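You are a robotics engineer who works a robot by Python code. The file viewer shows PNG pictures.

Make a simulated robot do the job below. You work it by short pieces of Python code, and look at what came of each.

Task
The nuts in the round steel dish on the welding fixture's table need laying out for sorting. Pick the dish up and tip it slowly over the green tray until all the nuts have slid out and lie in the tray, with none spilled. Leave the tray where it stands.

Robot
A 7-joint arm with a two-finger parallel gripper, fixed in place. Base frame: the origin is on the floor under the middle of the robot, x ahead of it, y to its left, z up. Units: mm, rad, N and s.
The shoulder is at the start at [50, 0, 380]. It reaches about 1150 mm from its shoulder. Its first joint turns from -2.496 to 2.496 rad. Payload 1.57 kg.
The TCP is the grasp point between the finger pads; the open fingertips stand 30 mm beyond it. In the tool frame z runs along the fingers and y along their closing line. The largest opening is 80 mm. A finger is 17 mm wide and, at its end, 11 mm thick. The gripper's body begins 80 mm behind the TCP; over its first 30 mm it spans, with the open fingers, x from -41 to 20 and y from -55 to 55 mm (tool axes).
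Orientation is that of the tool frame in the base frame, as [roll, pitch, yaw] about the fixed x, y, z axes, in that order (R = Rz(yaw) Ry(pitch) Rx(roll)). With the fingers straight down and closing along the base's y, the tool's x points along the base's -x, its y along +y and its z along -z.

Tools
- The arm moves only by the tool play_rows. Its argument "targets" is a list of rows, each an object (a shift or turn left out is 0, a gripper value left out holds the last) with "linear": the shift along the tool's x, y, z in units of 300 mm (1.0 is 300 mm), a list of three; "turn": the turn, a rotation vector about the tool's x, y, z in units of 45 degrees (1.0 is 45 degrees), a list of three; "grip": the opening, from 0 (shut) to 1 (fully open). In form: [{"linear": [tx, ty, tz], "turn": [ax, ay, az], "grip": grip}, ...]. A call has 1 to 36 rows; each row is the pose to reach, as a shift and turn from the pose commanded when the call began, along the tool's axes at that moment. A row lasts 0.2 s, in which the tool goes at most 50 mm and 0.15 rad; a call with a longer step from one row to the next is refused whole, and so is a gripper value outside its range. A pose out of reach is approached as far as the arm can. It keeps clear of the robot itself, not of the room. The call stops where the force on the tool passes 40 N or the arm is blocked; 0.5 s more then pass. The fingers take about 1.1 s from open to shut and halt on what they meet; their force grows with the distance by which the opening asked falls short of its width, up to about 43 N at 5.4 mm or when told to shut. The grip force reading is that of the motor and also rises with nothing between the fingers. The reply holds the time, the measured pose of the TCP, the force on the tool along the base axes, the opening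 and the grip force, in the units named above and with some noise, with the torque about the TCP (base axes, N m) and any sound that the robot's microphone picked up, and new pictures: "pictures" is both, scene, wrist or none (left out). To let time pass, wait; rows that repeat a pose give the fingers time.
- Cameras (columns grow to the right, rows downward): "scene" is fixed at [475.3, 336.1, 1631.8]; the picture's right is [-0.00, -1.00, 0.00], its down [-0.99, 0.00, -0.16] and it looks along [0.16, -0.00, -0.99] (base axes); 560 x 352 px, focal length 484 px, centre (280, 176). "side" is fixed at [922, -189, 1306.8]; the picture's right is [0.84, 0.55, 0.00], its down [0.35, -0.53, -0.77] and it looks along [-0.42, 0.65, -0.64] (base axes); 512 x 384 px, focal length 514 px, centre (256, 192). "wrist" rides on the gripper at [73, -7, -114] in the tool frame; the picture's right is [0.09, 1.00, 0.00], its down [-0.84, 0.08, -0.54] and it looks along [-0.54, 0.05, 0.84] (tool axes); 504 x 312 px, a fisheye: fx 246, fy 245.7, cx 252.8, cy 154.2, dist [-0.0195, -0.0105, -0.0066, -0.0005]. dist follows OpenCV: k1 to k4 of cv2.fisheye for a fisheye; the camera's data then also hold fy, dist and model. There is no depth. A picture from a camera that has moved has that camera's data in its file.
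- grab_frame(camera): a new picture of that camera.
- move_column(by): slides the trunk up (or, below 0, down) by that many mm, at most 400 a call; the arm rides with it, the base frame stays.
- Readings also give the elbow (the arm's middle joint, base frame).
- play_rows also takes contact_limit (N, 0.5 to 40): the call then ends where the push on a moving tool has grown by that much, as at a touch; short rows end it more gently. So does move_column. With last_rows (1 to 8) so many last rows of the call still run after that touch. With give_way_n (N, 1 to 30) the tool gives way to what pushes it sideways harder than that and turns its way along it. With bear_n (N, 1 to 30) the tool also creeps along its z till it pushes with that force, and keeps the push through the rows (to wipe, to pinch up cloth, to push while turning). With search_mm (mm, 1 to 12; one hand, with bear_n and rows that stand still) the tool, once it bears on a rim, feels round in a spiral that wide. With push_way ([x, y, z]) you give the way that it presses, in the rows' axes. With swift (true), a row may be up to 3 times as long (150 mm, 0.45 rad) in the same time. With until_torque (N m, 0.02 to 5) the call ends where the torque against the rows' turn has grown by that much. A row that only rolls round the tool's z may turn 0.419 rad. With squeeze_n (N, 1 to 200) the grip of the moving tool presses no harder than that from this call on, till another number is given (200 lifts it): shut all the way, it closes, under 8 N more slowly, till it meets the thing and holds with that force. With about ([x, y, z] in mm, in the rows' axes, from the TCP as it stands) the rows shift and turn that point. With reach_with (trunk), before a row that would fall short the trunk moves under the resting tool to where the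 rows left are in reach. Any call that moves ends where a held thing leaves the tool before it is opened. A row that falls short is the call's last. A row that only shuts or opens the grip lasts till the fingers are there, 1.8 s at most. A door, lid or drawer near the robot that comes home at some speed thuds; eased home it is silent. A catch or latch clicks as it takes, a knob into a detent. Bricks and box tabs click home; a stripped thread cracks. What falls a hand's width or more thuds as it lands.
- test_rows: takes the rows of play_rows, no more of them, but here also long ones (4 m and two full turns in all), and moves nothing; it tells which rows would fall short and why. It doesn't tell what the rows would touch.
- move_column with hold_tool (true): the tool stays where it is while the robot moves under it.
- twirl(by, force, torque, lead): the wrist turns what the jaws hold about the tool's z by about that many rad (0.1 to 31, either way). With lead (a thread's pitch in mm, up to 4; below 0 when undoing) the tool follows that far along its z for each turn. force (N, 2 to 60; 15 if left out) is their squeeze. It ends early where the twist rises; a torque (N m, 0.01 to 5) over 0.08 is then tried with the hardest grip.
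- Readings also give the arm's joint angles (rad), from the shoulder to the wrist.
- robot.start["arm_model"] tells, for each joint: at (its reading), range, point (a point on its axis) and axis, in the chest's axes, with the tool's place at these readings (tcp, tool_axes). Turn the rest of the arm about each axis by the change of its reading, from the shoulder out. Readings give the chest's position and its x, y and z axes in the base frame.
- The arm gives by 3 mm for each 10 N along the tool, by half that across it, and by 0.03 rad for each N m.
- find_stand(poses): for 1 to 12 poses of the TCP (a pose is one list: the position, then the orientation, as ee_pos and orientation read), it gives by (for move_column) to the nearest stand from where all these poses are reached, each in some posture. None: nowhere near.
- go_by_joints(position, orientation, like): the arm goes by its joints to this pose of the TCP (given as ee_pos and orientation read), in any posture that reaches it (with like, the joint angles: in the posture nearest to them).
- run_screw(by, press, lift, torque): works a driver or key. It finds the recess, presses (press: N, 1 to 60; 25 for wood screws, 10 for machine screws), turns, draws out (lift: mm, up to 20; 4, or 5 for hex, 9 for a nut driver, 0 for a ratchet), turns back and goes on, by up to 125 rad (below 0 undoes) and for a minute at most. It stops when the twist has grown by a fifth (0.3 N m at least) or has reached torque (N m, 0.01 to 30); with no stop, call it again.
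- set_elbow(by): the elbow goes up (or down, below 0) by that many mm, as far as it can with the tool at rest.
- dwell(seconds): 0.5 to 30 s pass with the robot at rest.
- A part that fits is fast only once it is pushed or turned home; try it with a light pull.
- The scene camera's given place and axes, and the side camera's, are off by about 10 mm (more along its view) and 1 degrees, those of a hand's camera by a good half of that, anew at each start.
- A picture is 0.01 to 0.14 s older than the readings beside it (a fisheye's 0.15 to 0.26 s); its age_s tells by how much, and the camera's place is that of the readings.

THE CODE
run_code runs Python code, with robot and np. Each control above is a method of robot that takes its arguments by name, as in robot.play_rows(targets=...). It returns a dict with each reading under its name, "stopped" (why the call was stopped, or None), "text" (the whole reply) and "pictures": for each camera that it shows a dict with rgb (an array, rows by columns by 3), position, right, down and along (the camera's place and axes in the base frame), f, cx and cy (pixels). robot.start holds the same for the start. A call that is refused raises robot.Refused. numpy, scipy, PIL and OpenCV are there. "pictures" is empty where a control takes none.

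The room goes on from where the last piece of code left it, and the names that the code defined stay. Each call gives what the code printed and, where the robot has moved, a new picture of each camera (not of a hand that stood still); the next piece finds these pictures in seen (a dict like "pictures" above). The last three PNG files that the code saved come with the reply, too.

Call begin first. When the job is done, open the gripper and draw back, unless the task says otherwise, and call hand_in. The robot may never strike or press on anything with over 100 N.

Request:
begin()

```text
The code runs in /workdir/runs/start0.
clock: 0.0
ee_pos: [532.0, 38.6, 736.2]
orientation: [-3.141, -0.002, -3.141]
ft_force: [-0.1, -0.1, -0.3]
torque: [-0.01, 0.01, -0.01]
gripper_width: 79.8
gripper_force: 0.0
joint angles: [0.026, 0.093, -0.052, 0.209, 0.11, 0.663, 0.051]
elbow: [266.6, 25.1, 977.0]
trunk travel left (down, up): [-100.0, 110.0]
chest position: [15.0, 0.2, 467.9]
chest axes: [[0.9995, 0.0, -0.0308], [0.0, 1.0, -0.0011], [0.0308, 0.0011, 0.9995]]
at 0 s; pictures: scene, wrist, side
```

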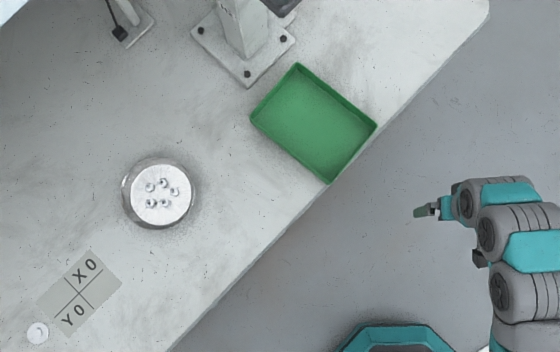

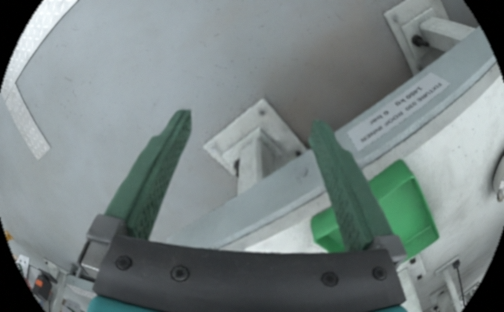

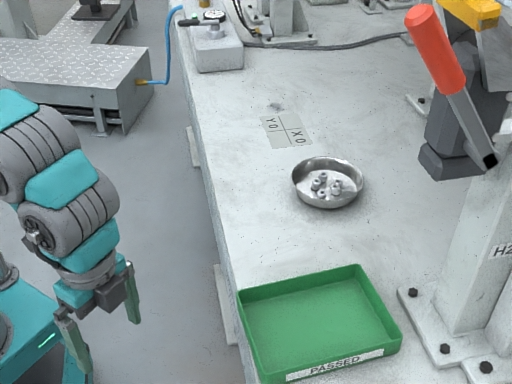

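```python
from PIL import Image
import cv2
s=robot.start
print(s.keys())
for k,v in s.items():
    if k not in('pictures',): print(k,v)
for k,p in s['pictures'].items():
    print(k,{a:(b if a!='rgb' else b.shape) for a,b in p.items()})
def up(p,name,box=None,f=3):
    im=Image.fromarray(p['rgb'])
    if box: im=im.crop(box)
    im.resize((im.width*f,im.height*f),Image.BICUBIC).save(name)
up(s['pictures']['scene'],'a.png',(100,30,400,260),4)
up(s['pictures']['side'],'b.png',(212,130,512,384),4)
```

```text
dict_keys(['stopped', 'text', 'clock', 'ee_pos', 'orientation', 'ft_force', 'torque', 'gripper_width', 'gripper_force', 'joint angles', 'elbow', 'trunk travel left (down, up)', 'chest position', 'chest axes', 'pictures', 'arm_model'])
stopped None
text clock: 0.0
ee_pos: [532.0, 38.6, 736.2]
orientation: [-3.141, -0.002, -3.141]
ft_force: [-0.1, -0.1, -0.3]
torque: [-0.01, 0.01, -0.01]
gripper_width: 79.8
gripper_force: 0.0
joint angles: [0.026, 0.093, -0.052, 0.209, 0.11, 0.663, 0.051]
elbow: [266.6, 25.1, 977.0]
trunk travel left (down, up): [-100.0, 110.0]
chest position: [15.0, 0.2, 467.9]
chest axes: [[0.9995, 0.0, -0.0308], [0.0, 1.0, -0.0011], [0.0308, 0.0011, 0.9995]]
clock 0.0
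ee_pos [532.0, 38.6, 736.2]
orientation [-3.141, -0.002, -3.141]
ft_force [-0.1, -0.1, -0.3]
torque [-0.01, 0.01, -0.01]
gripper_width 79.8
gripper_force 0.0
joint angles [0.026, 0.093, -0.052, 0.209, 0.11, 0.663, 0.051]
elbow [266.6, 25.1, 977.0]
trunk travel left (down, up) [-100.0, 110.0]
chest position [15.0, 0.2, 467.9]
chest axes [[0.9995, 0.0, -0.0308], [0.0, 1.0, -0.0011], [0.0308, 0.0011, 0.9995]]
arm_model {'at': [0.02635, 0.09303, -0.05166, 0.21031, 0.10908, 0.6627, 0.04992], 'range': [[-2.46091, 2.46091], [-0.41888, 0.64577], [-0.62832, 0.62832], [-0.29671, 0.64577], [-2.86234, 2.86234], [-0.68068, 0.68068], [-3.00197, 3.00197]], 'point': [[38.4, -0.4, -87.4], [51.4, -1.2, 140.5], [86.9, 1.3, 279.9], [236.8, 24.3, 515.2], [300.7, 27.5, 548.3], [474.9, 36.1, 510.1], [478.5, 36.2, 450.2]], 'axis': [[0.0308, 0.0011, -0.9995], [0.0787, 2.999, 0.0058], [1.9379, -0.0499, -0.492], [0.003, 3.9808, -0.3917], [0.8871, 0.0445, 0.4595], [-0.1485, 2.9963, -0.0036], [0.0602, 0.0018, -0.9982]], 'slides': [False, False, False, False, False, False, False], 'tcp': [487.9, 36.5, 295.5], 'tool_axes': [[-0.9982, 0.0004, -0.0602], [0.0003, 1.0, 0.0018], [0.0602, 0.0018, -0.9982]]}
scene {'position': array([ 475.3,  336.1, 1631.8]), 'right': array([-0.0038, -1.    ,  0.    ]), 'down': array([-0.9879,  0.0038, -0.1553]), 'along': array([ 1.553e-01, -6.000e-04, -9.879e-01]), 'f': 483.6, 'cx': 280.0, 'cy': 176.0, 'age_s': 0.102, 'rgb': (352, 560, 3)}
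wrist {'position': array([461.5,  31.6, 850.9]), 'right': array([-9.210e-02,  9.958e-01, -8.000e-04]), 'down': array([0.8378, 0.0779, 0.5404]), 'along': array([ 0.5381,  0.0491, -0.8414]), 'f': 246.0, 'cx': 252.8, 'cy': 154.2, 'fy': 245.7, 'dist': array([-0.0195, -0.0105, -0.0066, -0.0005]), 'model': 'fisheye', 'age_s': 0.245, 'rgb': (312, 504, 3)}
side {'position': array([ 922. , -189. , 1306.8]), 'right': array([0.838 , 0.5456, 0.    ]), 'down': array([ 0.3478, -0.5341, -0.7706]), 'along': array([-0.4205,  0.6457, -0.6374]), 'f': 514.1, 'cx': 256.0, 'cy': 192.0, 'age_s': 0.101, 'rgb': (384, 512, 3)}
at 0 s; pictures: a.png, b.png
```

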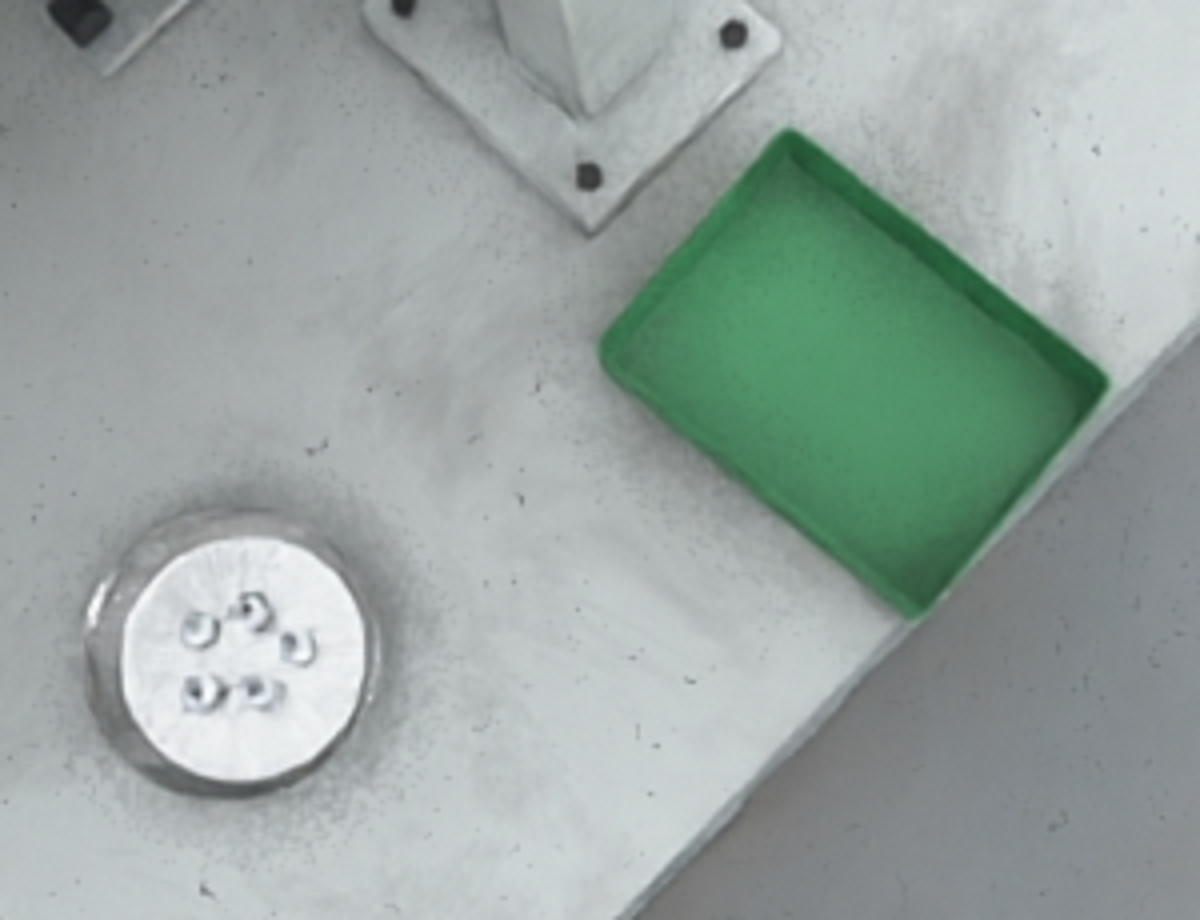

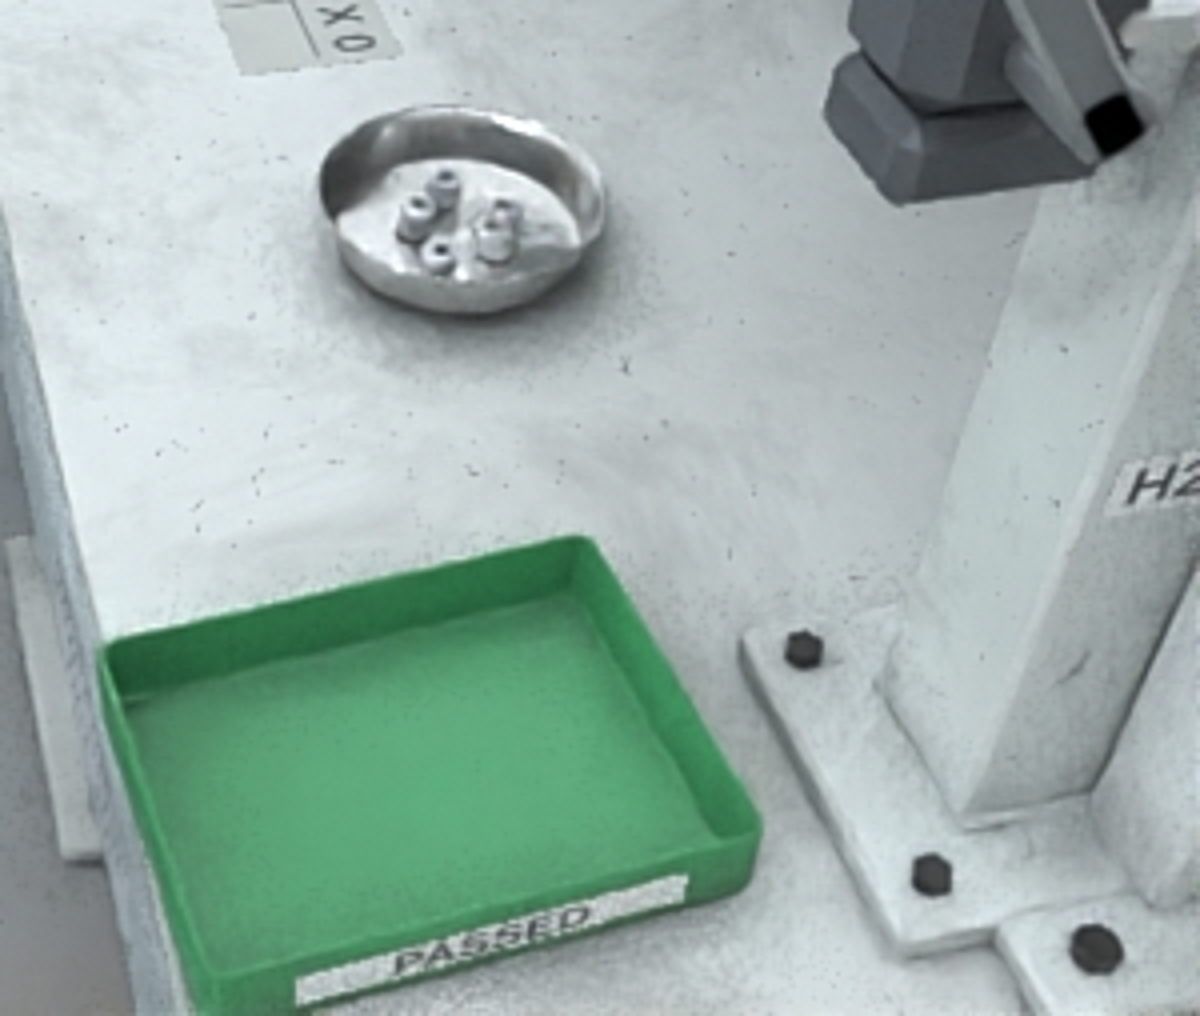

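```python
from scipy.spatial.transform import Rotation as Rot
P0=s['pictures']
def ray(p,u,v):
    if p.get('model')=='fisheye':
        K=np.array([[p['f'],0,p['cx']],[0,p['fy'],p['cy']],[0,0,1]])
        x,y=cv2.fisheye.undistortPoints(np.array([[[u,v]]],float),K,np.array(p['dist']))[0,0]
    else:
        x,y=(u-p['cx'])/p['f'],(v-p['cy'])/p['f']
    d=x*p['right']+y*p['down']+p['along']
    return np.array(p['position']),d/np.linalg.norm(d)
def proj(p,X):
    X=np.atleast_2d(np.array(X,float))-p['position']
    c=np.c_[X@p['right'],X@p['down'],X@p['along']]
    if p.get('model')=='fisheye':
        r=np.hypot(c[:,0],c[:,1]);th=np.arctan2(r,c[:,2]);k=p['dist']
        td=th*(1+k[0]*th**2+k[1]*th**4+k[2]*th**6+k[3]*th**8)
        return np.c_[p['cx']+p['f']*td*c[:,0]/r,p['cy']+p['fy']*td*c[:,1]/r]
    return np.c_[p['cx']+p['f']*c[:,0]/c[:,2],p['cy']+p['f']*c[:,1]/c[:,2]]
def tri(rs):
    A=np.zeros((3,3));b=np.zeros(3)
    for o,d in rs:
        M=np.eye(3)-np.outer(d,d);A+=M;b+=M@o
    X=np.linalg.solve(A,b)
    return X,[round(np.linalg.norm(np.cross(X-o,d)),1) for o,d in rs]
def onz(p,u,v,z):
    o,d=ray(p,u,v);return o+d*(z-o[2])/d[2]
np.set_printoptions(precision=1,suppress=True)
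a=lambda x,y:ray(P0['scene'],100+x/4,30+y/4)
b=lambda x,y:ray(P0['side'],212+x/4,130+y/4)
for n,A,B in [('tray c1',(600,352),(586,536)),('tray c2',(789,129),(760,826)),('tray c3',(1109,382),(207,980)),('tray c4',(918,618),(102,648)),
 ('bolt1',(588,176),(804,646)),('bolt2',(734,34),(931,871)),('plate',(590,228),(745,630)),('dish rim c',(232,653),(462,192)),('nut',(198,693),(445,182)),('nut',(253,691),(420,208))]:
    print(n,*tri([a(*A),b(*B)]))
up(P0['side'],'a.png',None,2)
up(P0['scene'],'b.png',None,2)
up(P0['wrist'],'c.png',None,2)
```

```text
tray c1 [747.1 396.1 666.3] [np.float64(1.3), np.float64(1.3)]
tray c2 [862.2 296.7 673.1] [np.float64(4.0), np.float64(4.0)]
tray c3 [727.  135.  673.8] [np.float64(3.0), np.float64(3.0)]
tray c4 [609.8 236.  665.6] [np.float64(0.4), np.float64(0.4)]
bolt1 [844.2 402.5 654. ] [np.float64(3.9), np.float64(3.9)]
bolt2 [920.5 324.5 658. ] [np.float64(5.0), np.float64(5.0)]
plate [819.2 402.4 647.2] [np.float64(2.6), np.float64(2.6)]
dish rim c [593.6 582.2 661. ] [np.float64(0.0), np.float64(0.0)]
nut [574.8 602.5 646.3] [np.float64(0.0), np.float64(0.0)]
nut [575.3 573.8 648.3] [np.float64(0.3), np.float64(0.3)]
at 0 s; pictures: a.png, b.png, c.png
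```

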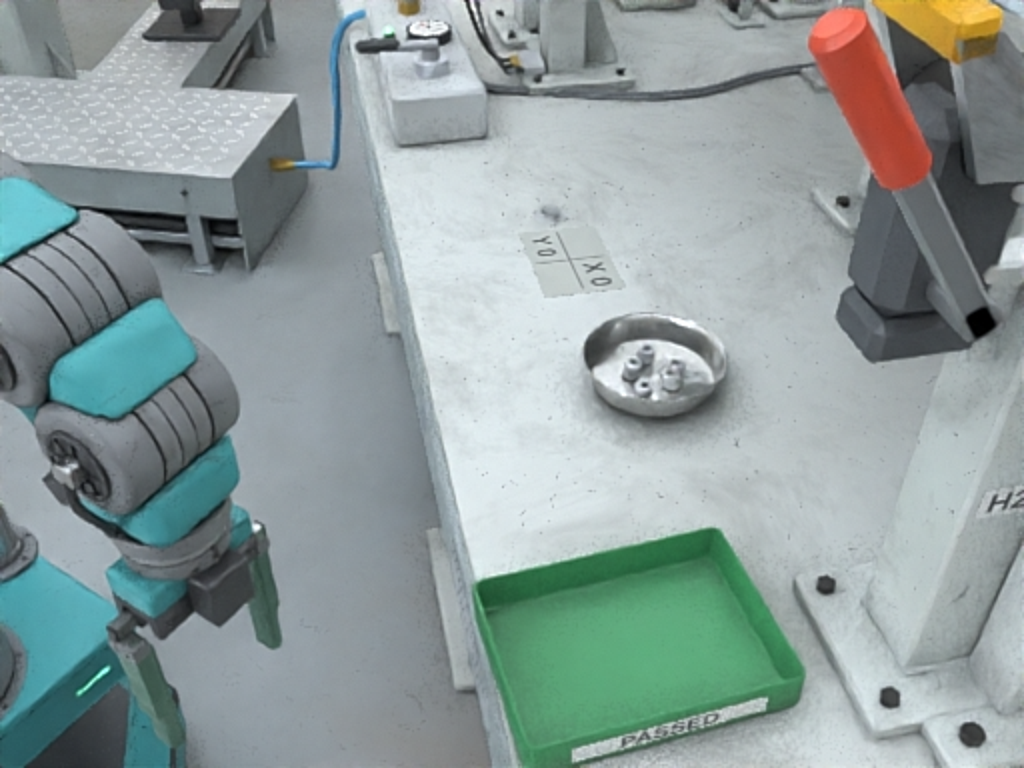

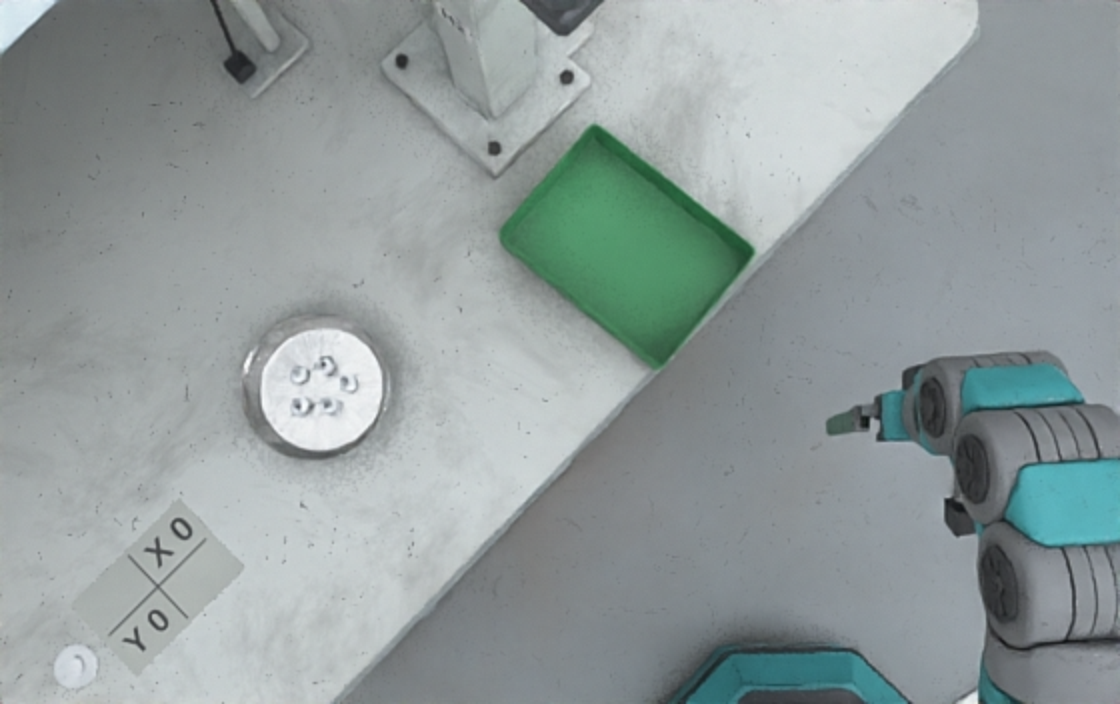

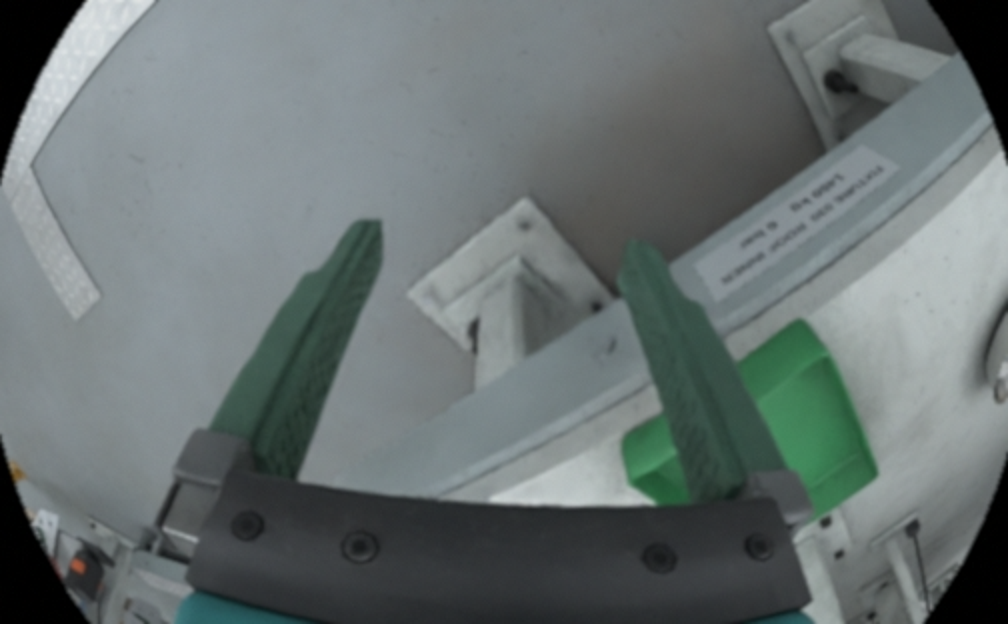

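```python
ez=np.array([0,0,1.])
def Rof(r): return Rot.from_euler('xyz',r['orientation']).as_matrix()
def pose6(p,R): return [float(x) for x in list(p)+list(Rot.from_matrix(R).as_euler('xyz'))]
def Rg(phi,al,sg=1):
    phi=np.radians(phi);al=np.radians(al)
    u=np.array([np.cos(phi),np.sin(phi),0])
    z=-np.cos(al)*ez-np.sin(al)*u
    y=sg*(np.cos(al)*u-np.sin(al)*ez)
    return np.c_[np.cross(y,z),y,z]
def U(phi): return np.array([np.cos(np.radians(phi)),np.sin(np.radians(phi)),0])
last=s
def row(p,R,p0,R0,g=None):
    d={'linear':[float(x) for x in R0.T@(p-p0)/300],'turn':[float(x) for x in Rot.from_matrix(R0.T@R).as_rotvec()/(np.pi/4)]}
    if g is not None:d['grip']=g
    return d
def test(poses):
    p0=np.array(last['ee_pos']);R0=Rof(last)
    return robot.test_rows(targets=[row(np.array(p,float),R,p0,R0) for p,R in poses])['text']
for phi in (45,70,90,110,135,180,-40):
    p=np.array([594,582,668])+75*U(phi)
    print(phi,robot.find_stand(poses=[pose6(p,Rg(phi,20))])['text'])
C=np.array([594,582,668])
ps=[((532,100,780),Rg(90,0)),((560,400,800),Rg(90,0)),(C+75*U(100)+[0,0,100],Rg(100,20)),(C+75*U(100),Rg(100,20)),(C+75*U(100)+[0,0,80],Rg(100,20))]
L=np.array([710,240,690])
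for th in (0,20,40,60,80,100,120):
    t=np.radians(th)
    ps.append((L+150*(np.cos(t)*U(100)+np.sin(t)*ez),Rg(100,20-th)))
print(test(ps))
print(robot.find_stand(poses=[pose6(p,R) for p,R in ps])['text'])
```

```text
45 by: None
70 by: None
90 by: None
110 by: None
135 by: None
180 by: 100.0
-40 by: None
would fall short: row 1, 2, 3, 4, 5, 6, 7, 8, 9, 10, 11, 12 (row 1: joint 6 at its end (1 is at the shoulder); short by 59.0 mm and 0.0 rad; the last pose is in reach with the trunk moved by 50.0 mm; with reach_with the robot looks for a place from which the rows are in reach)
by: None
at 0 s; pictures: scene, wrist, side
```

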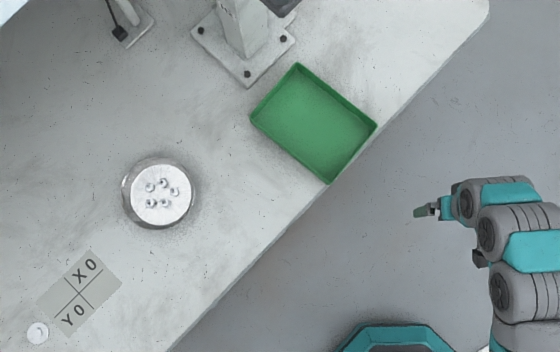

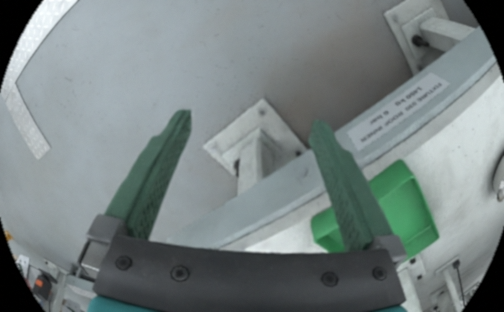

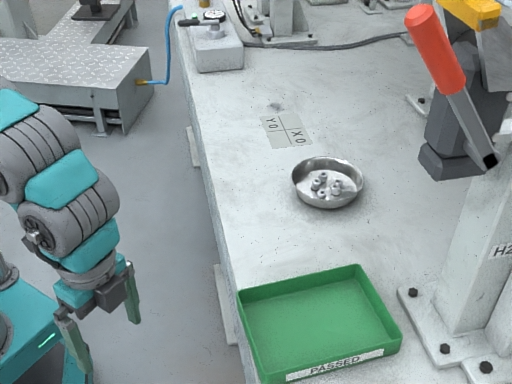

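```python
from scipy.optimize import least_squares
am=s['arm_model']
q0=np.array(am['at']);rng=np.array(am['range']);pts=np.array(am['point']);axs=np.array(am['axis'])
Rc=np.array(s['chest axes']).T;pc=np.array(s['chest position'])
def fk(q,h=0,full=False):
    R=np.eye(3);t=np.zeros(3);J=[]
    for i in range(7):
        J.append(R@pts[i]+t)
        Ri=Rot.from_rotvec(axs[i]*(q[i]-q0[i])).as_matrix()
        t=t+R@(pts[i]-Ri@pts[i]);R=R@Ri
    p=Rc@(R@np.array(am['tcp'])+t)+pc+[0,0,h]
    Rt=Rc@R@np.array(am['tool_axes']).T
    if full:return p,Rt,[Rc@j+pc+[0,0,h] for j in J]
    return p,Rt
print(fk(q0,0,True))
def ik(p,R,h,qi=None,w=2.0):
    qi=q0.copy() if qi is None else np.array(qi)
    qi=np.clip(qi,rng[:,0]+1e-4,rng[:,1]-1e-4)
    def f(q):
        pp,RR=fk(q,h)
        return np.r_[pp-p,200*Rot.from_matrix(RR.T@R).as_rotvec(),w*(q-qi)]
    r=least_squares(f,qi,bounds=(rng[:,0],rng[:,1]),max_nfev=60)
    return r.x,np.linalg.norm(r.fun[:6])
def Rg2(phi,al,lean,sg=1):
    return Rg(phi,al,sg)@Rot.from_euler('y',lean,degrees=True).as_matrix()
for phi in (135,160,180,200,225,250,270,290,315):
    out=[]
    for lean in (-40,-20,0,20,40):
        p=C+75*U(phi)
        R=Rg2(phi,20,lean,1)
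        a1=robot.find_stand(poses=[pose6(p,R),pose6(p+[0,0,50],R)])['by']
        out.append(a1)
    print(phi,out)
```

```text
(array([511.8,  37. , 748.2]), array([[-1.,  0.,  0.],
       [ 0.,  1.,  0.],
       [-0.,  0., -1.]]), [array([ 50.7,  -0.3, 379.4]), array([ 70.7,  -0.8, 606.7]), array([110.5,   1.8, 745. ]), array([267.5,  25.1, 975.5]), array([ 332.4,   28.3, 1006.6]), array([505.4,  36.9, 963.1]), array([507.1,  36.9, 903.1])])
135 [100.0, None, None, None, None]
160 [100.0, 100.0, None, None, None]
180 [100.0, 100.0, None, None, None]
200 [100.0, 100.0, 100.0, None, None]
225 [100.0, 100.0, 100.0, 100.0, 100.0]
250 [None, None, 100.0, 100.0, 100.0]
270 [None, None, 100.0, 100.0, 100.0]
290 [None, None, None, 100.0, 100.0]
315 [None, None, None, None, 100.0]
at 0 s; pictures: scene, wrist, side
```

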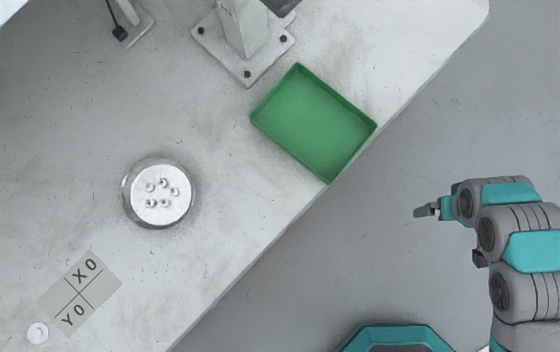

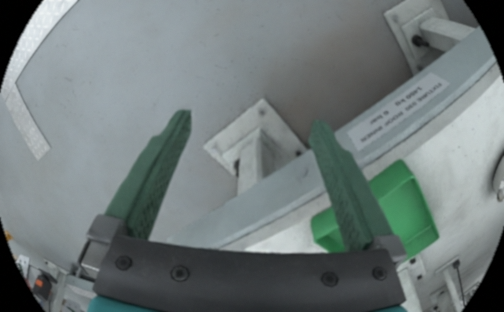

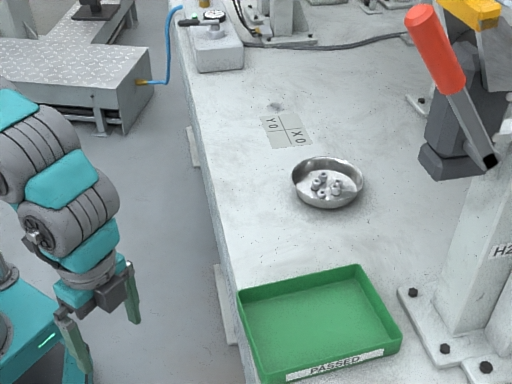

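```python
last=robot.move_column(by=100)
print(last['text'])
def pourpose(psi,beta,th,L,al=20,sg=-1,rg=72,Rd=75,dz=0):
    # psi: azimuth of the side that goes up; grasp at psi+beta; L: lip point
    Rt=Rot.from_rotvec(np.cross(U(psi),ez)*np.radians(th)).as_matrix()
    p=np.array(L,float)+Rt@(Rd*U(psi)+rg*U(psi+beta)+dz*ez)
    return p,Rt@Rg(psi+beta,al,sg)
ps=[((520,200,780),Rg(200,20,-1)),((520,400,760),Rg(215,20,-1)),(C+75*U(215)+[0,0,80],Rg(215,20,-1)),(C+75*U(215),Rg(215,20,-1)),(C+75*U(215)+[0,0,60],Rg(215,20,-1))]
print(test(ps))
for psi,beta in ((110,45),(130,45),(140,45),(120,60),(140,30),(140,60),(100,30)):
    ps=[((520,200,780),Rg(200,20,-1))]
    for th in (0,15,30,45,60,75,90,105,120):
        L=np.array([730,255,700 if th<50 else 675.])
        ps.append(pourpose(psi,beta,th,L))
    print(psi,beta,test(ps))
```

```text
clock: 1.7
ee_pos: [534.3, 38.2, 834.9]
orientation: [-3.139, -0.002, -3.141]
ft_force: [-0.1, 0.6, 0.1]
torque: [0.03, -0.02, 0.0]
gripper_width: 79.8
gripper_force: 0.1
joint angles: [0.033, 0.089, -0.056, 0.216, 0.117, 0.66, 0.045]
elbow: [261.8, 25.2, 1076.7]
trunk travel left (down, up): [-200.0, 10.0]
chest position: [16.9, 0.3, 568.1]
chest axes: [[0.9995, 0.0, -0.0309], [0.0, 1.0, -0.0012], [0.0309, 0.0012, 0.9995]]
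every row is in reach
110 45 every row is in reach
130 45 would fall short: row 6, 7, 8, 9, 10 (row 6: joint 6 at its end (1 is at the shoulder); short by 7.0 mm and 0.07 rad; no clear posture reaches the last pose from here; it does with the tool turned by [0.122, 0.122, -0.192] rad about the base axes; with reach_with the robot looks for a place from which the rows are in reach)
140 45 would fall short: row 5, 6, 7, 8, 9, 10 (row 5: joint 6 at its end (1 is at the shoulder); short by 15.0 mm and 0.122 rad; no clear posture reaches the last pose from here; it does with the tool turned by [0.209, 0.279, -0.384] rad about the base axes; with reach_with the robot looks for a place from which the rows are in reach)
120 60 every row is in reach
140 30 would fall short: row 5, 6, 7, 8, 9, 10 (row 5: joint 6 at its end (1 is at the shoulder); short by 34.0 mm and 0.262 rad; no clear posture reaches the last pose from here; it does with the tool turned by [0.122, 0.227, -0.454] rad about the base axes; with reach_with the robot looks for a place from which the rows are in reach)
140 60 would fall short: row 6, 7, 8, 9, 10 (row 6: joint 6 at its end (1 is at the shoulder); short by 24.0 mm and 0.279 rad; no clear posture reaches the last pose from here; it does with the tool turned by [0.157, 0.157, -0.157] rad about the base axes; with reach_with the robot looks for a place from which the rows are in reach)
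100 30 would fall short: row 2, 3, 4, 5 (row 2: joint 6 at its end (1 is at the shoulder); short by 32.0 mm and 0.157 rad; another posture of the arm reaches the last pose; with reach_with the robot looks for a place from which the rows are in reach)
at 2 s; pictures: scene, wrist, side
```

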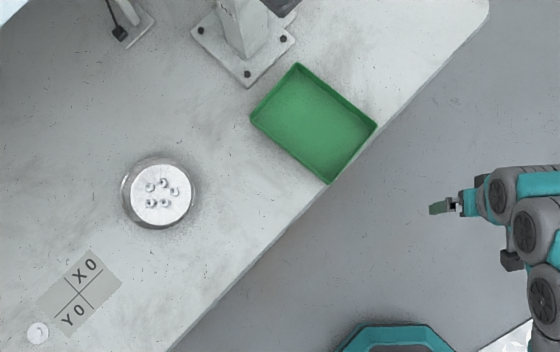

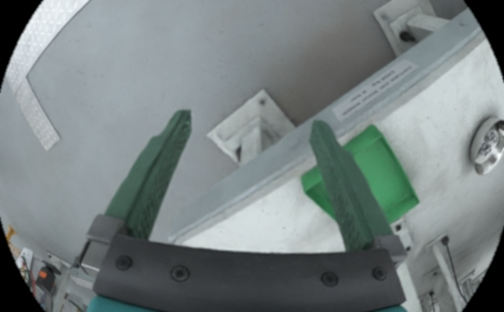

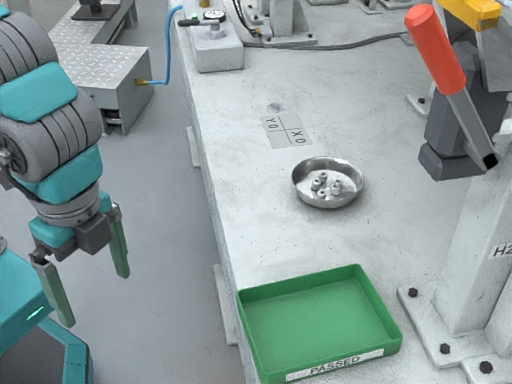

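```python
from scipy.spatial.transform import Slerp
cmd=[np.array(last['ee_pos']),Rof(last)]
def brief(r):
    return {k:r.get(k) for k in ('stopped','clock','ee_pos','orientation','ft_force','torque','gripper_width','gripper_force','joint angles')}
def play(poses,g=None,pictures='none',**kw):
    global last,cmd
    p0,R0=cmd
    rows=[row(np.array(p,float),R,p0,R0,g) for p,R in poses]
    last=robot.play_rows(targets=rows,pictures=pictures,**kw)
    if last['stopped']: cmd=[np.array(last['ee_pos']),Rof(last)]
    else: cmd=[np.array(poses[-1][0],float),poses[-1][1]]
    return last
def interp(p0,R0,p,R,step=25,rs=0.08,ease=True):
    p=np.array(p,float)
    rv=Rot.from_matrix(R0.T@R).as_rotvec()
    n=max(np.linalg.norm(p-p0)/step,np.linalg.norm(rv)/rs)
    n=int(np.ceil(n*(1.5 if ease else 1)));n=max(n,1)
    ts=np.arange(1,n+1)/n
    if ease: ts=3*ts**2-2*ts**3
    return [(p0+(p-p0)*t,R0@Rot.from_rotvec(rv*t).as_matrix()) for t in ts]
def sync():
    global cmd
    cmd=[np.array(last['ee_pos']),Rof(last)]
def move(p,R=None,g=None,step=25,rs=0.08,ease=True,chk=True,**kw):
    R=cmd[1] if R is None else R
    ps=interp(cmd[0],cmd[1],p,R,step,rs,ease)
    if chk:
        t=test(ps[::max(1,len(ps)//12)]+ps[-1:])
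        if 'every row' not in t: print('NOT MOVED',t);return None
    for i in range(0,len(ps),36):
        r=play(ps[i:i+36],g,**kw)
        if r['stopped']: print('STOPPED',r['text']);break
    e=np.array(r['ee_pos'])-p; er=Rot.from_matrix(Rof(r)@R.T).as_rotvec()
    print(brief(r),'err',e,np.degrees(er))
    return r
views=[]
def look():
    robot.dwell(seconds=0.5)
    p=robot.grab_frame(camera='wrist')['pictures']['wrist'];views.append(p);return p
move((560,200,800),Rg(200,25,-1),step=35,rs=0.12)
v=look();up(v,'a.png',None,3)
```

```text
{'stopped': None, 'clock': 6.0, 'ee_pos': [558.5, 198.9, 800.2], 'orientation': [2.702, 0.002, 1.921], 'ft_force': [-0.4, 1.2, 0.3], 'torque': [-0.02, 0.0, 0.01], 'gripper_width': 79.8, 'gripper_force': 0.1, 'joint angles': [-0.059, 0.009, -0.225, 0.349, 0.546, 0.414, 1.344]} err [-1.5 -1.1  0.2] [-0.  -0.2  0.1]
at 7 s; pictures: scene, wrist, side, a.png
```

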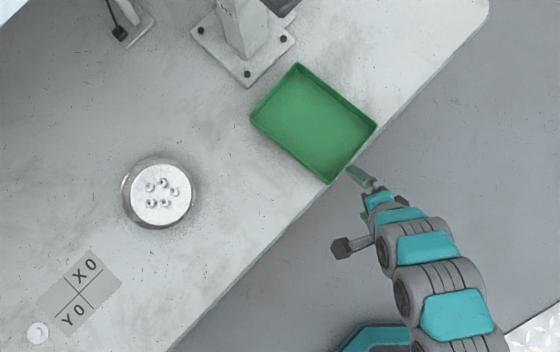

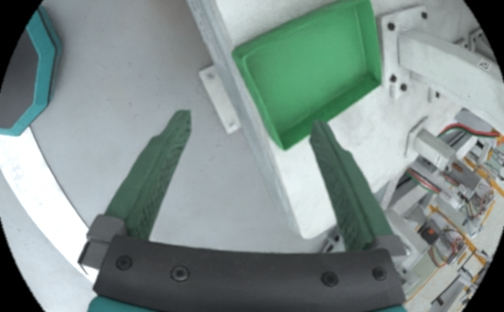

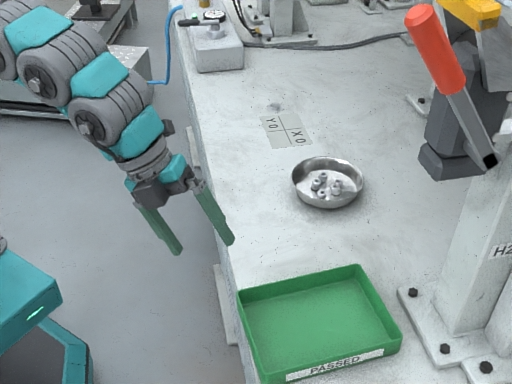

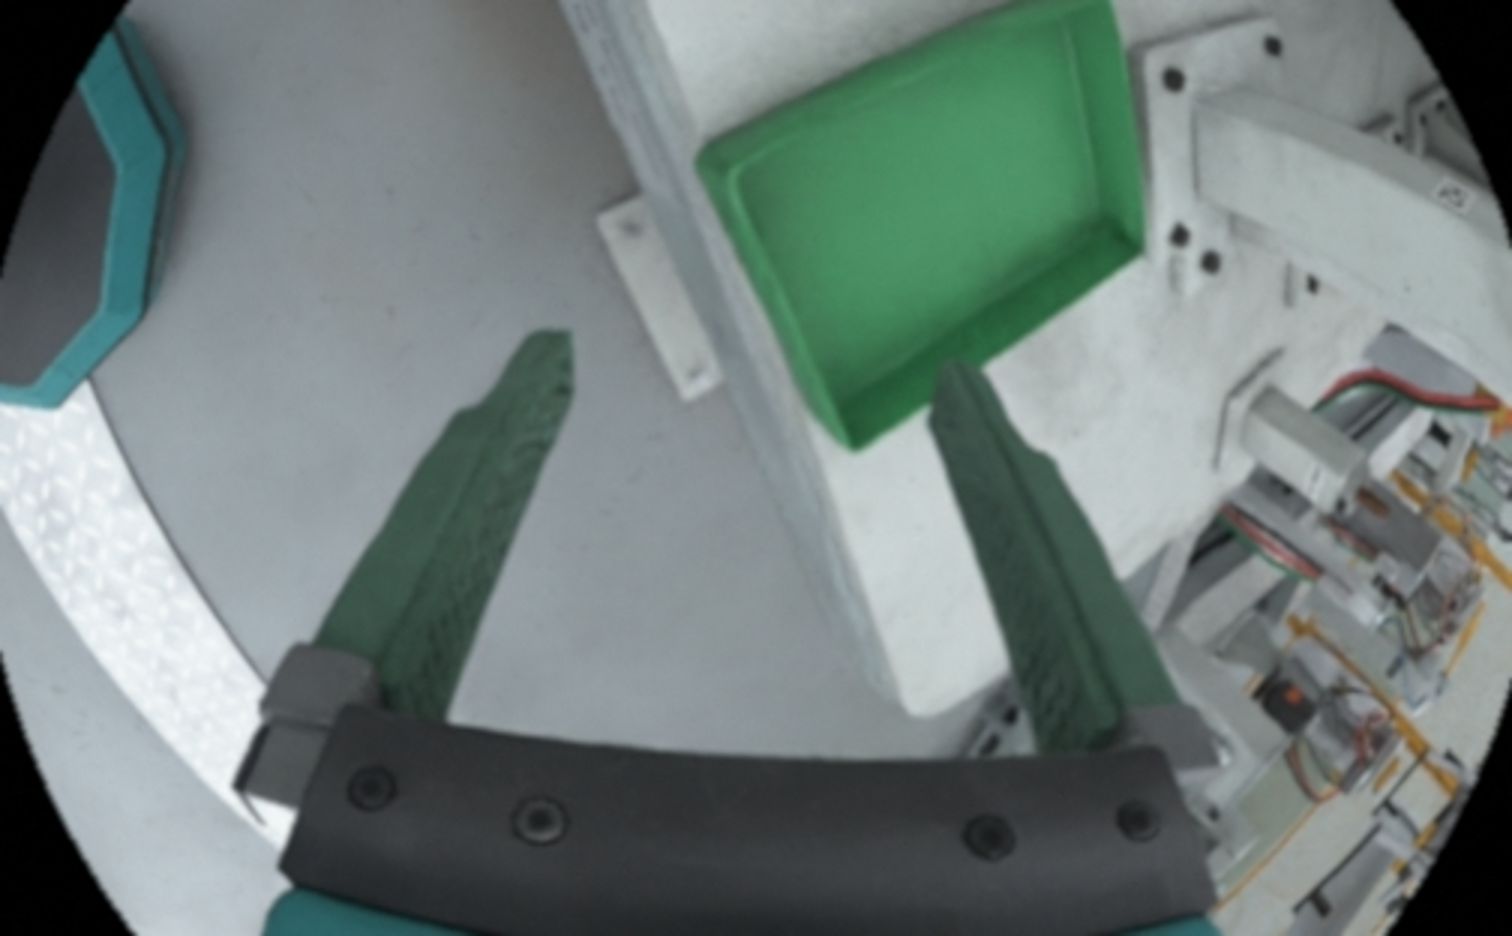

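```python
sv=[(last,dict(seen))]
move((560,340,790),Rg(200,25,-1),step=35,rs=0.12)
v=look();up(v,'a.png',None,3)
move((500,500,800),Rg(215,20,-1),step=35,rs=0.12)
v=look();up(v,'b.png',None,3)
```

```text
{'stopped': None, 'clock': 8.9, 'ee_pos': [558.9, 339.5, 792.7], 'orientation': [2.703, -0.006, 1.918], 'ft_force': [0.0, -1.0, 0.8], 'torque': [0.01, 0.02, -0.04], 'gripper_width': 79.8, 'gripper_force': 0.0, 'joint angles': [-0.108, 0.061, -0.333, 0.258, 0.632, 0.449, 1.662]} err [-1.1 -0.5  2.7] [ 0.4 -0.  -0.1]
{'stopped': None, 'clock': 12.2, 'ee_pos': [500.4, 499.0, 800.4], 'orientation': [2.792, -0.007, 2.171], 'ft_force': [0.2, -0.1, 0.1], 'torque': [-0.04, 0.01, 0.0], 'gripper_width': 79.8, 'gripper_force': 0.0, 'joint angles': [-0.211, 0.197, -0.342, 0.052, 0.496, 0.586, 1.923]} err [ 0.4 -1.   0.4] [ 0.3  0.2 -0.6]
at 13 s; pictures: scene, wrist, side, a.png, b.png
```

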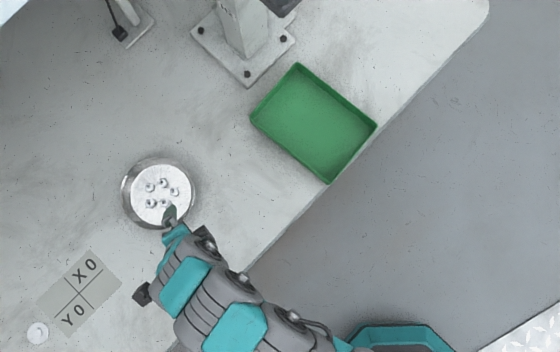

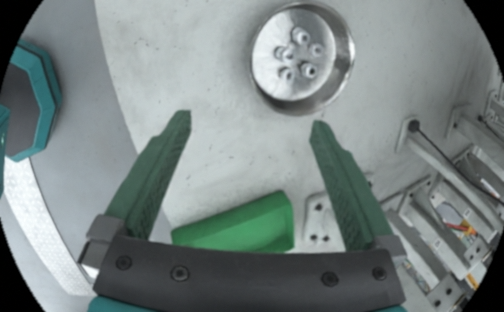

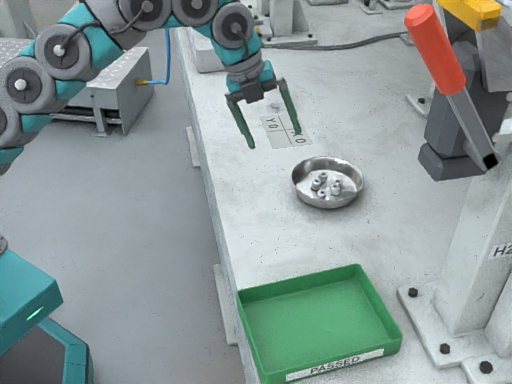

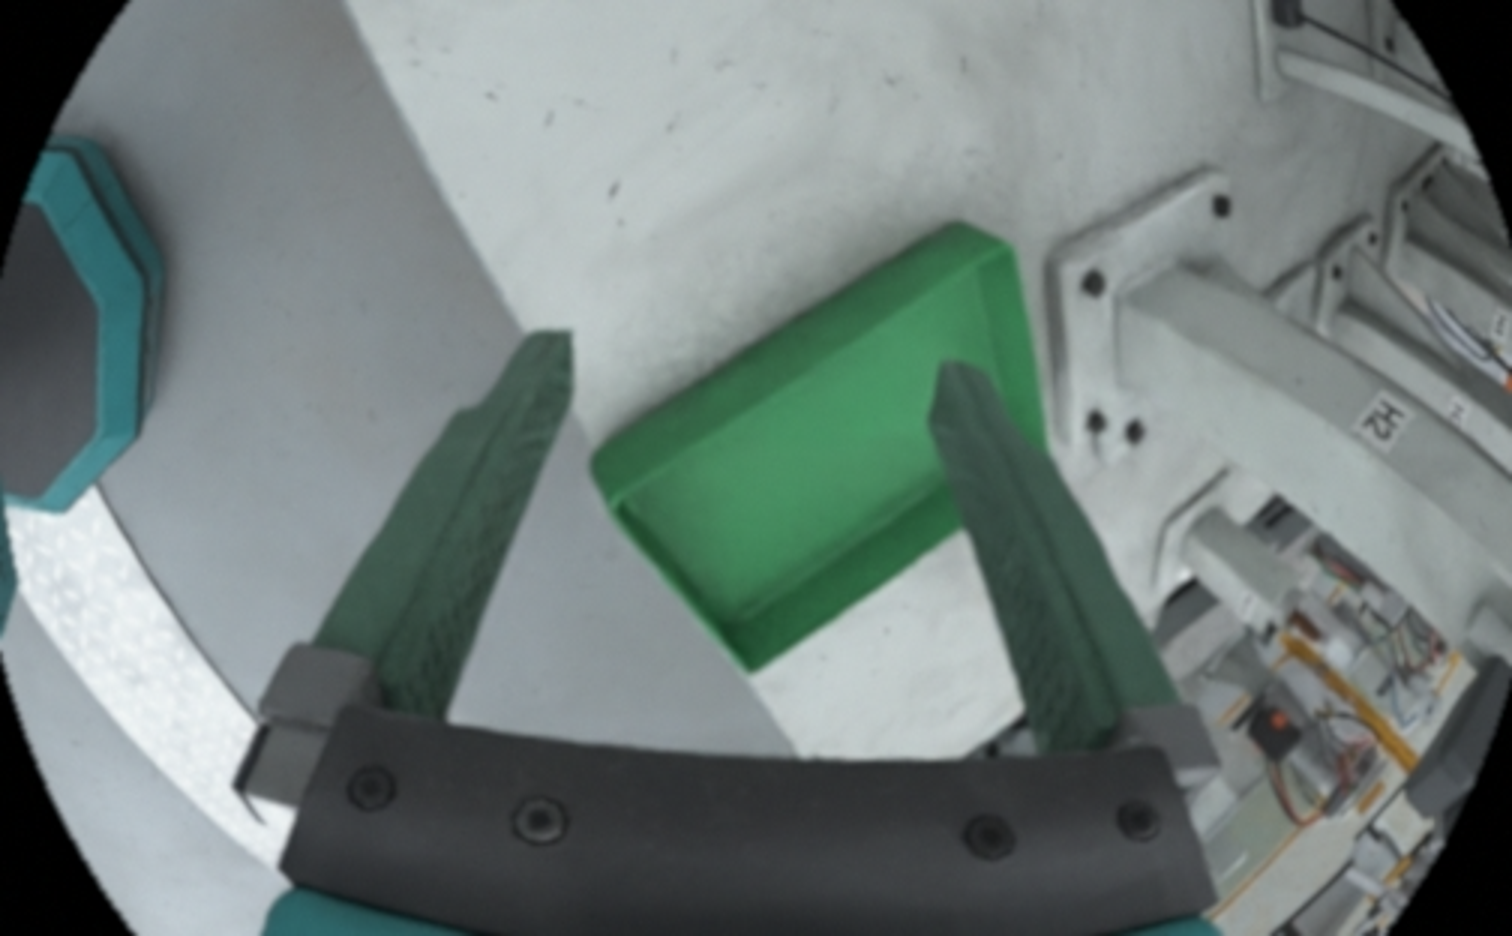

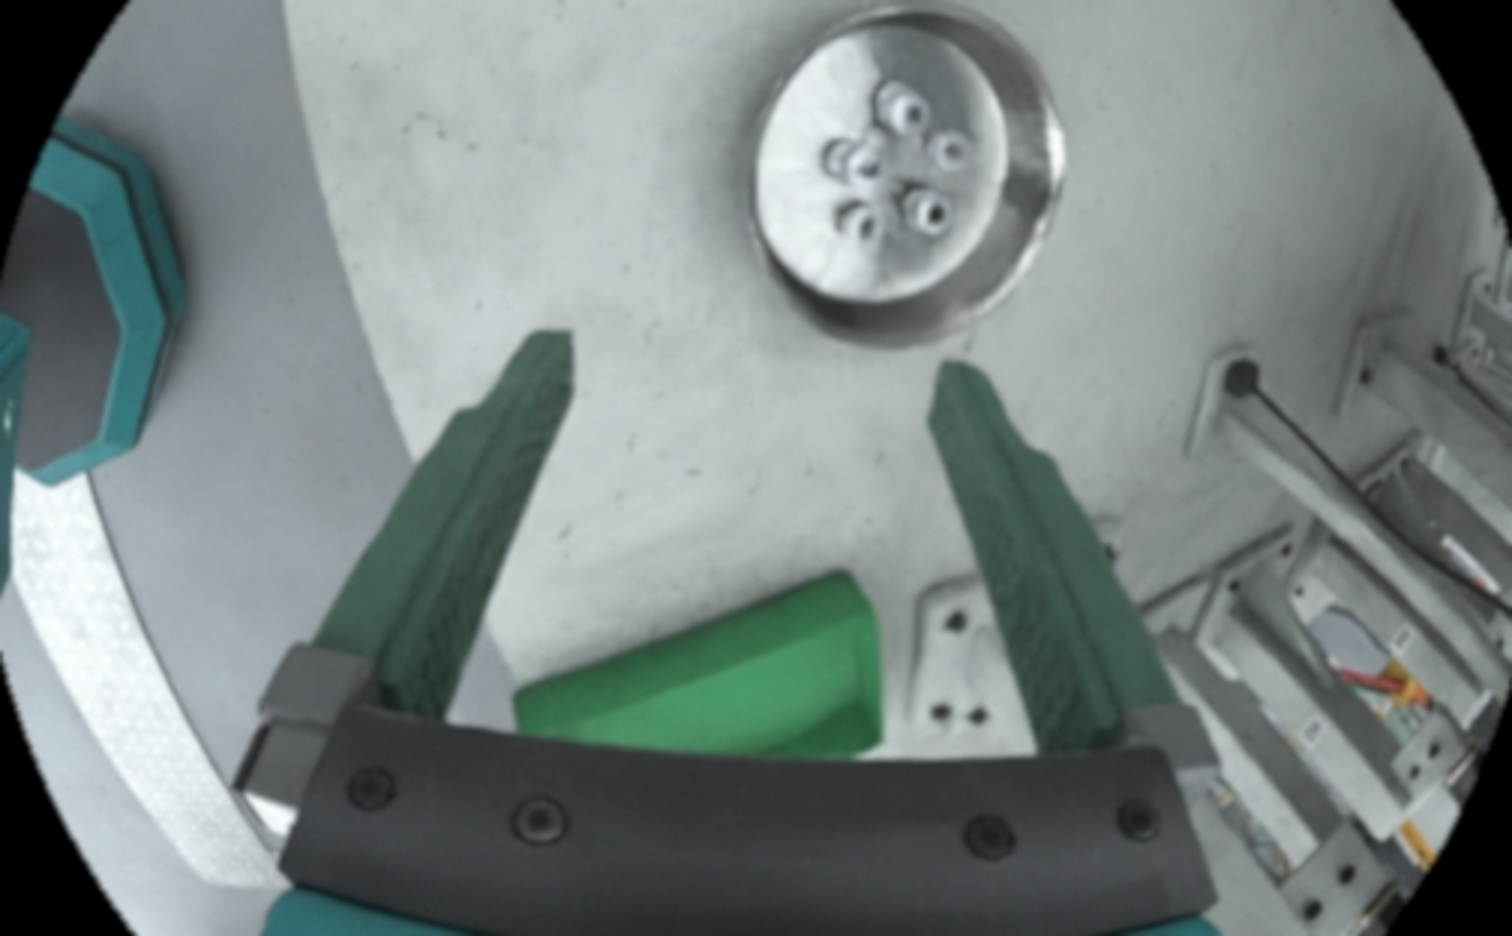

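```python
sv.append((last,dict(seen)))
move((520,550,745),Rg(215,20,-1),step=25,rs=0.12)
v=look();up(v,'a.png',(170,0,420,200),6)
move((490,590,725),Rg2(215,25,0,-1),step=25,rs=0.12)
v=look();up(v,'b.png',(200,30,450,230),6)
```

```text
{'stopped': None, 'clock': 14.8, 'ee_pos': [518.8, 549.7, 747.6], 'orientation': [2.791, -0.004, 2.174], 'ft_force': [-1.0, 0.2, -0.4], 'torque': [0.0, 0.03, -0.01], 'gripper_width': 79.8, 'gripper_force': 0.1, 'joint angles': [-0.466, 0.258, -0.262, 0.063, 0.241, 0.555, 1.951]} err [-1.2 -0.3  2.6] [ 0.2  0.1 -0.4]
{'stopped': None, 'clock': 16.6, 'ee_pos': [488.0, 590.1, 728.2], 'orientation': [2.702, 0.004, 2.175], 'ft_force': [-1.0, 0.9, -0.8], 'torque': [-0.01, -0.01, 0.02], 'gripper_width': 79.8, 'gripper_force': 0.0, 'joint angles': [-0.501, 0.236, -0.309, 0.106, 0.251, 0.485, 2.025]} err [-2.   0.1  3.2] [-0.1 -0.3 -0.4]
at 17 s; pictures: scene, wrist, side, a.png, b.png
```

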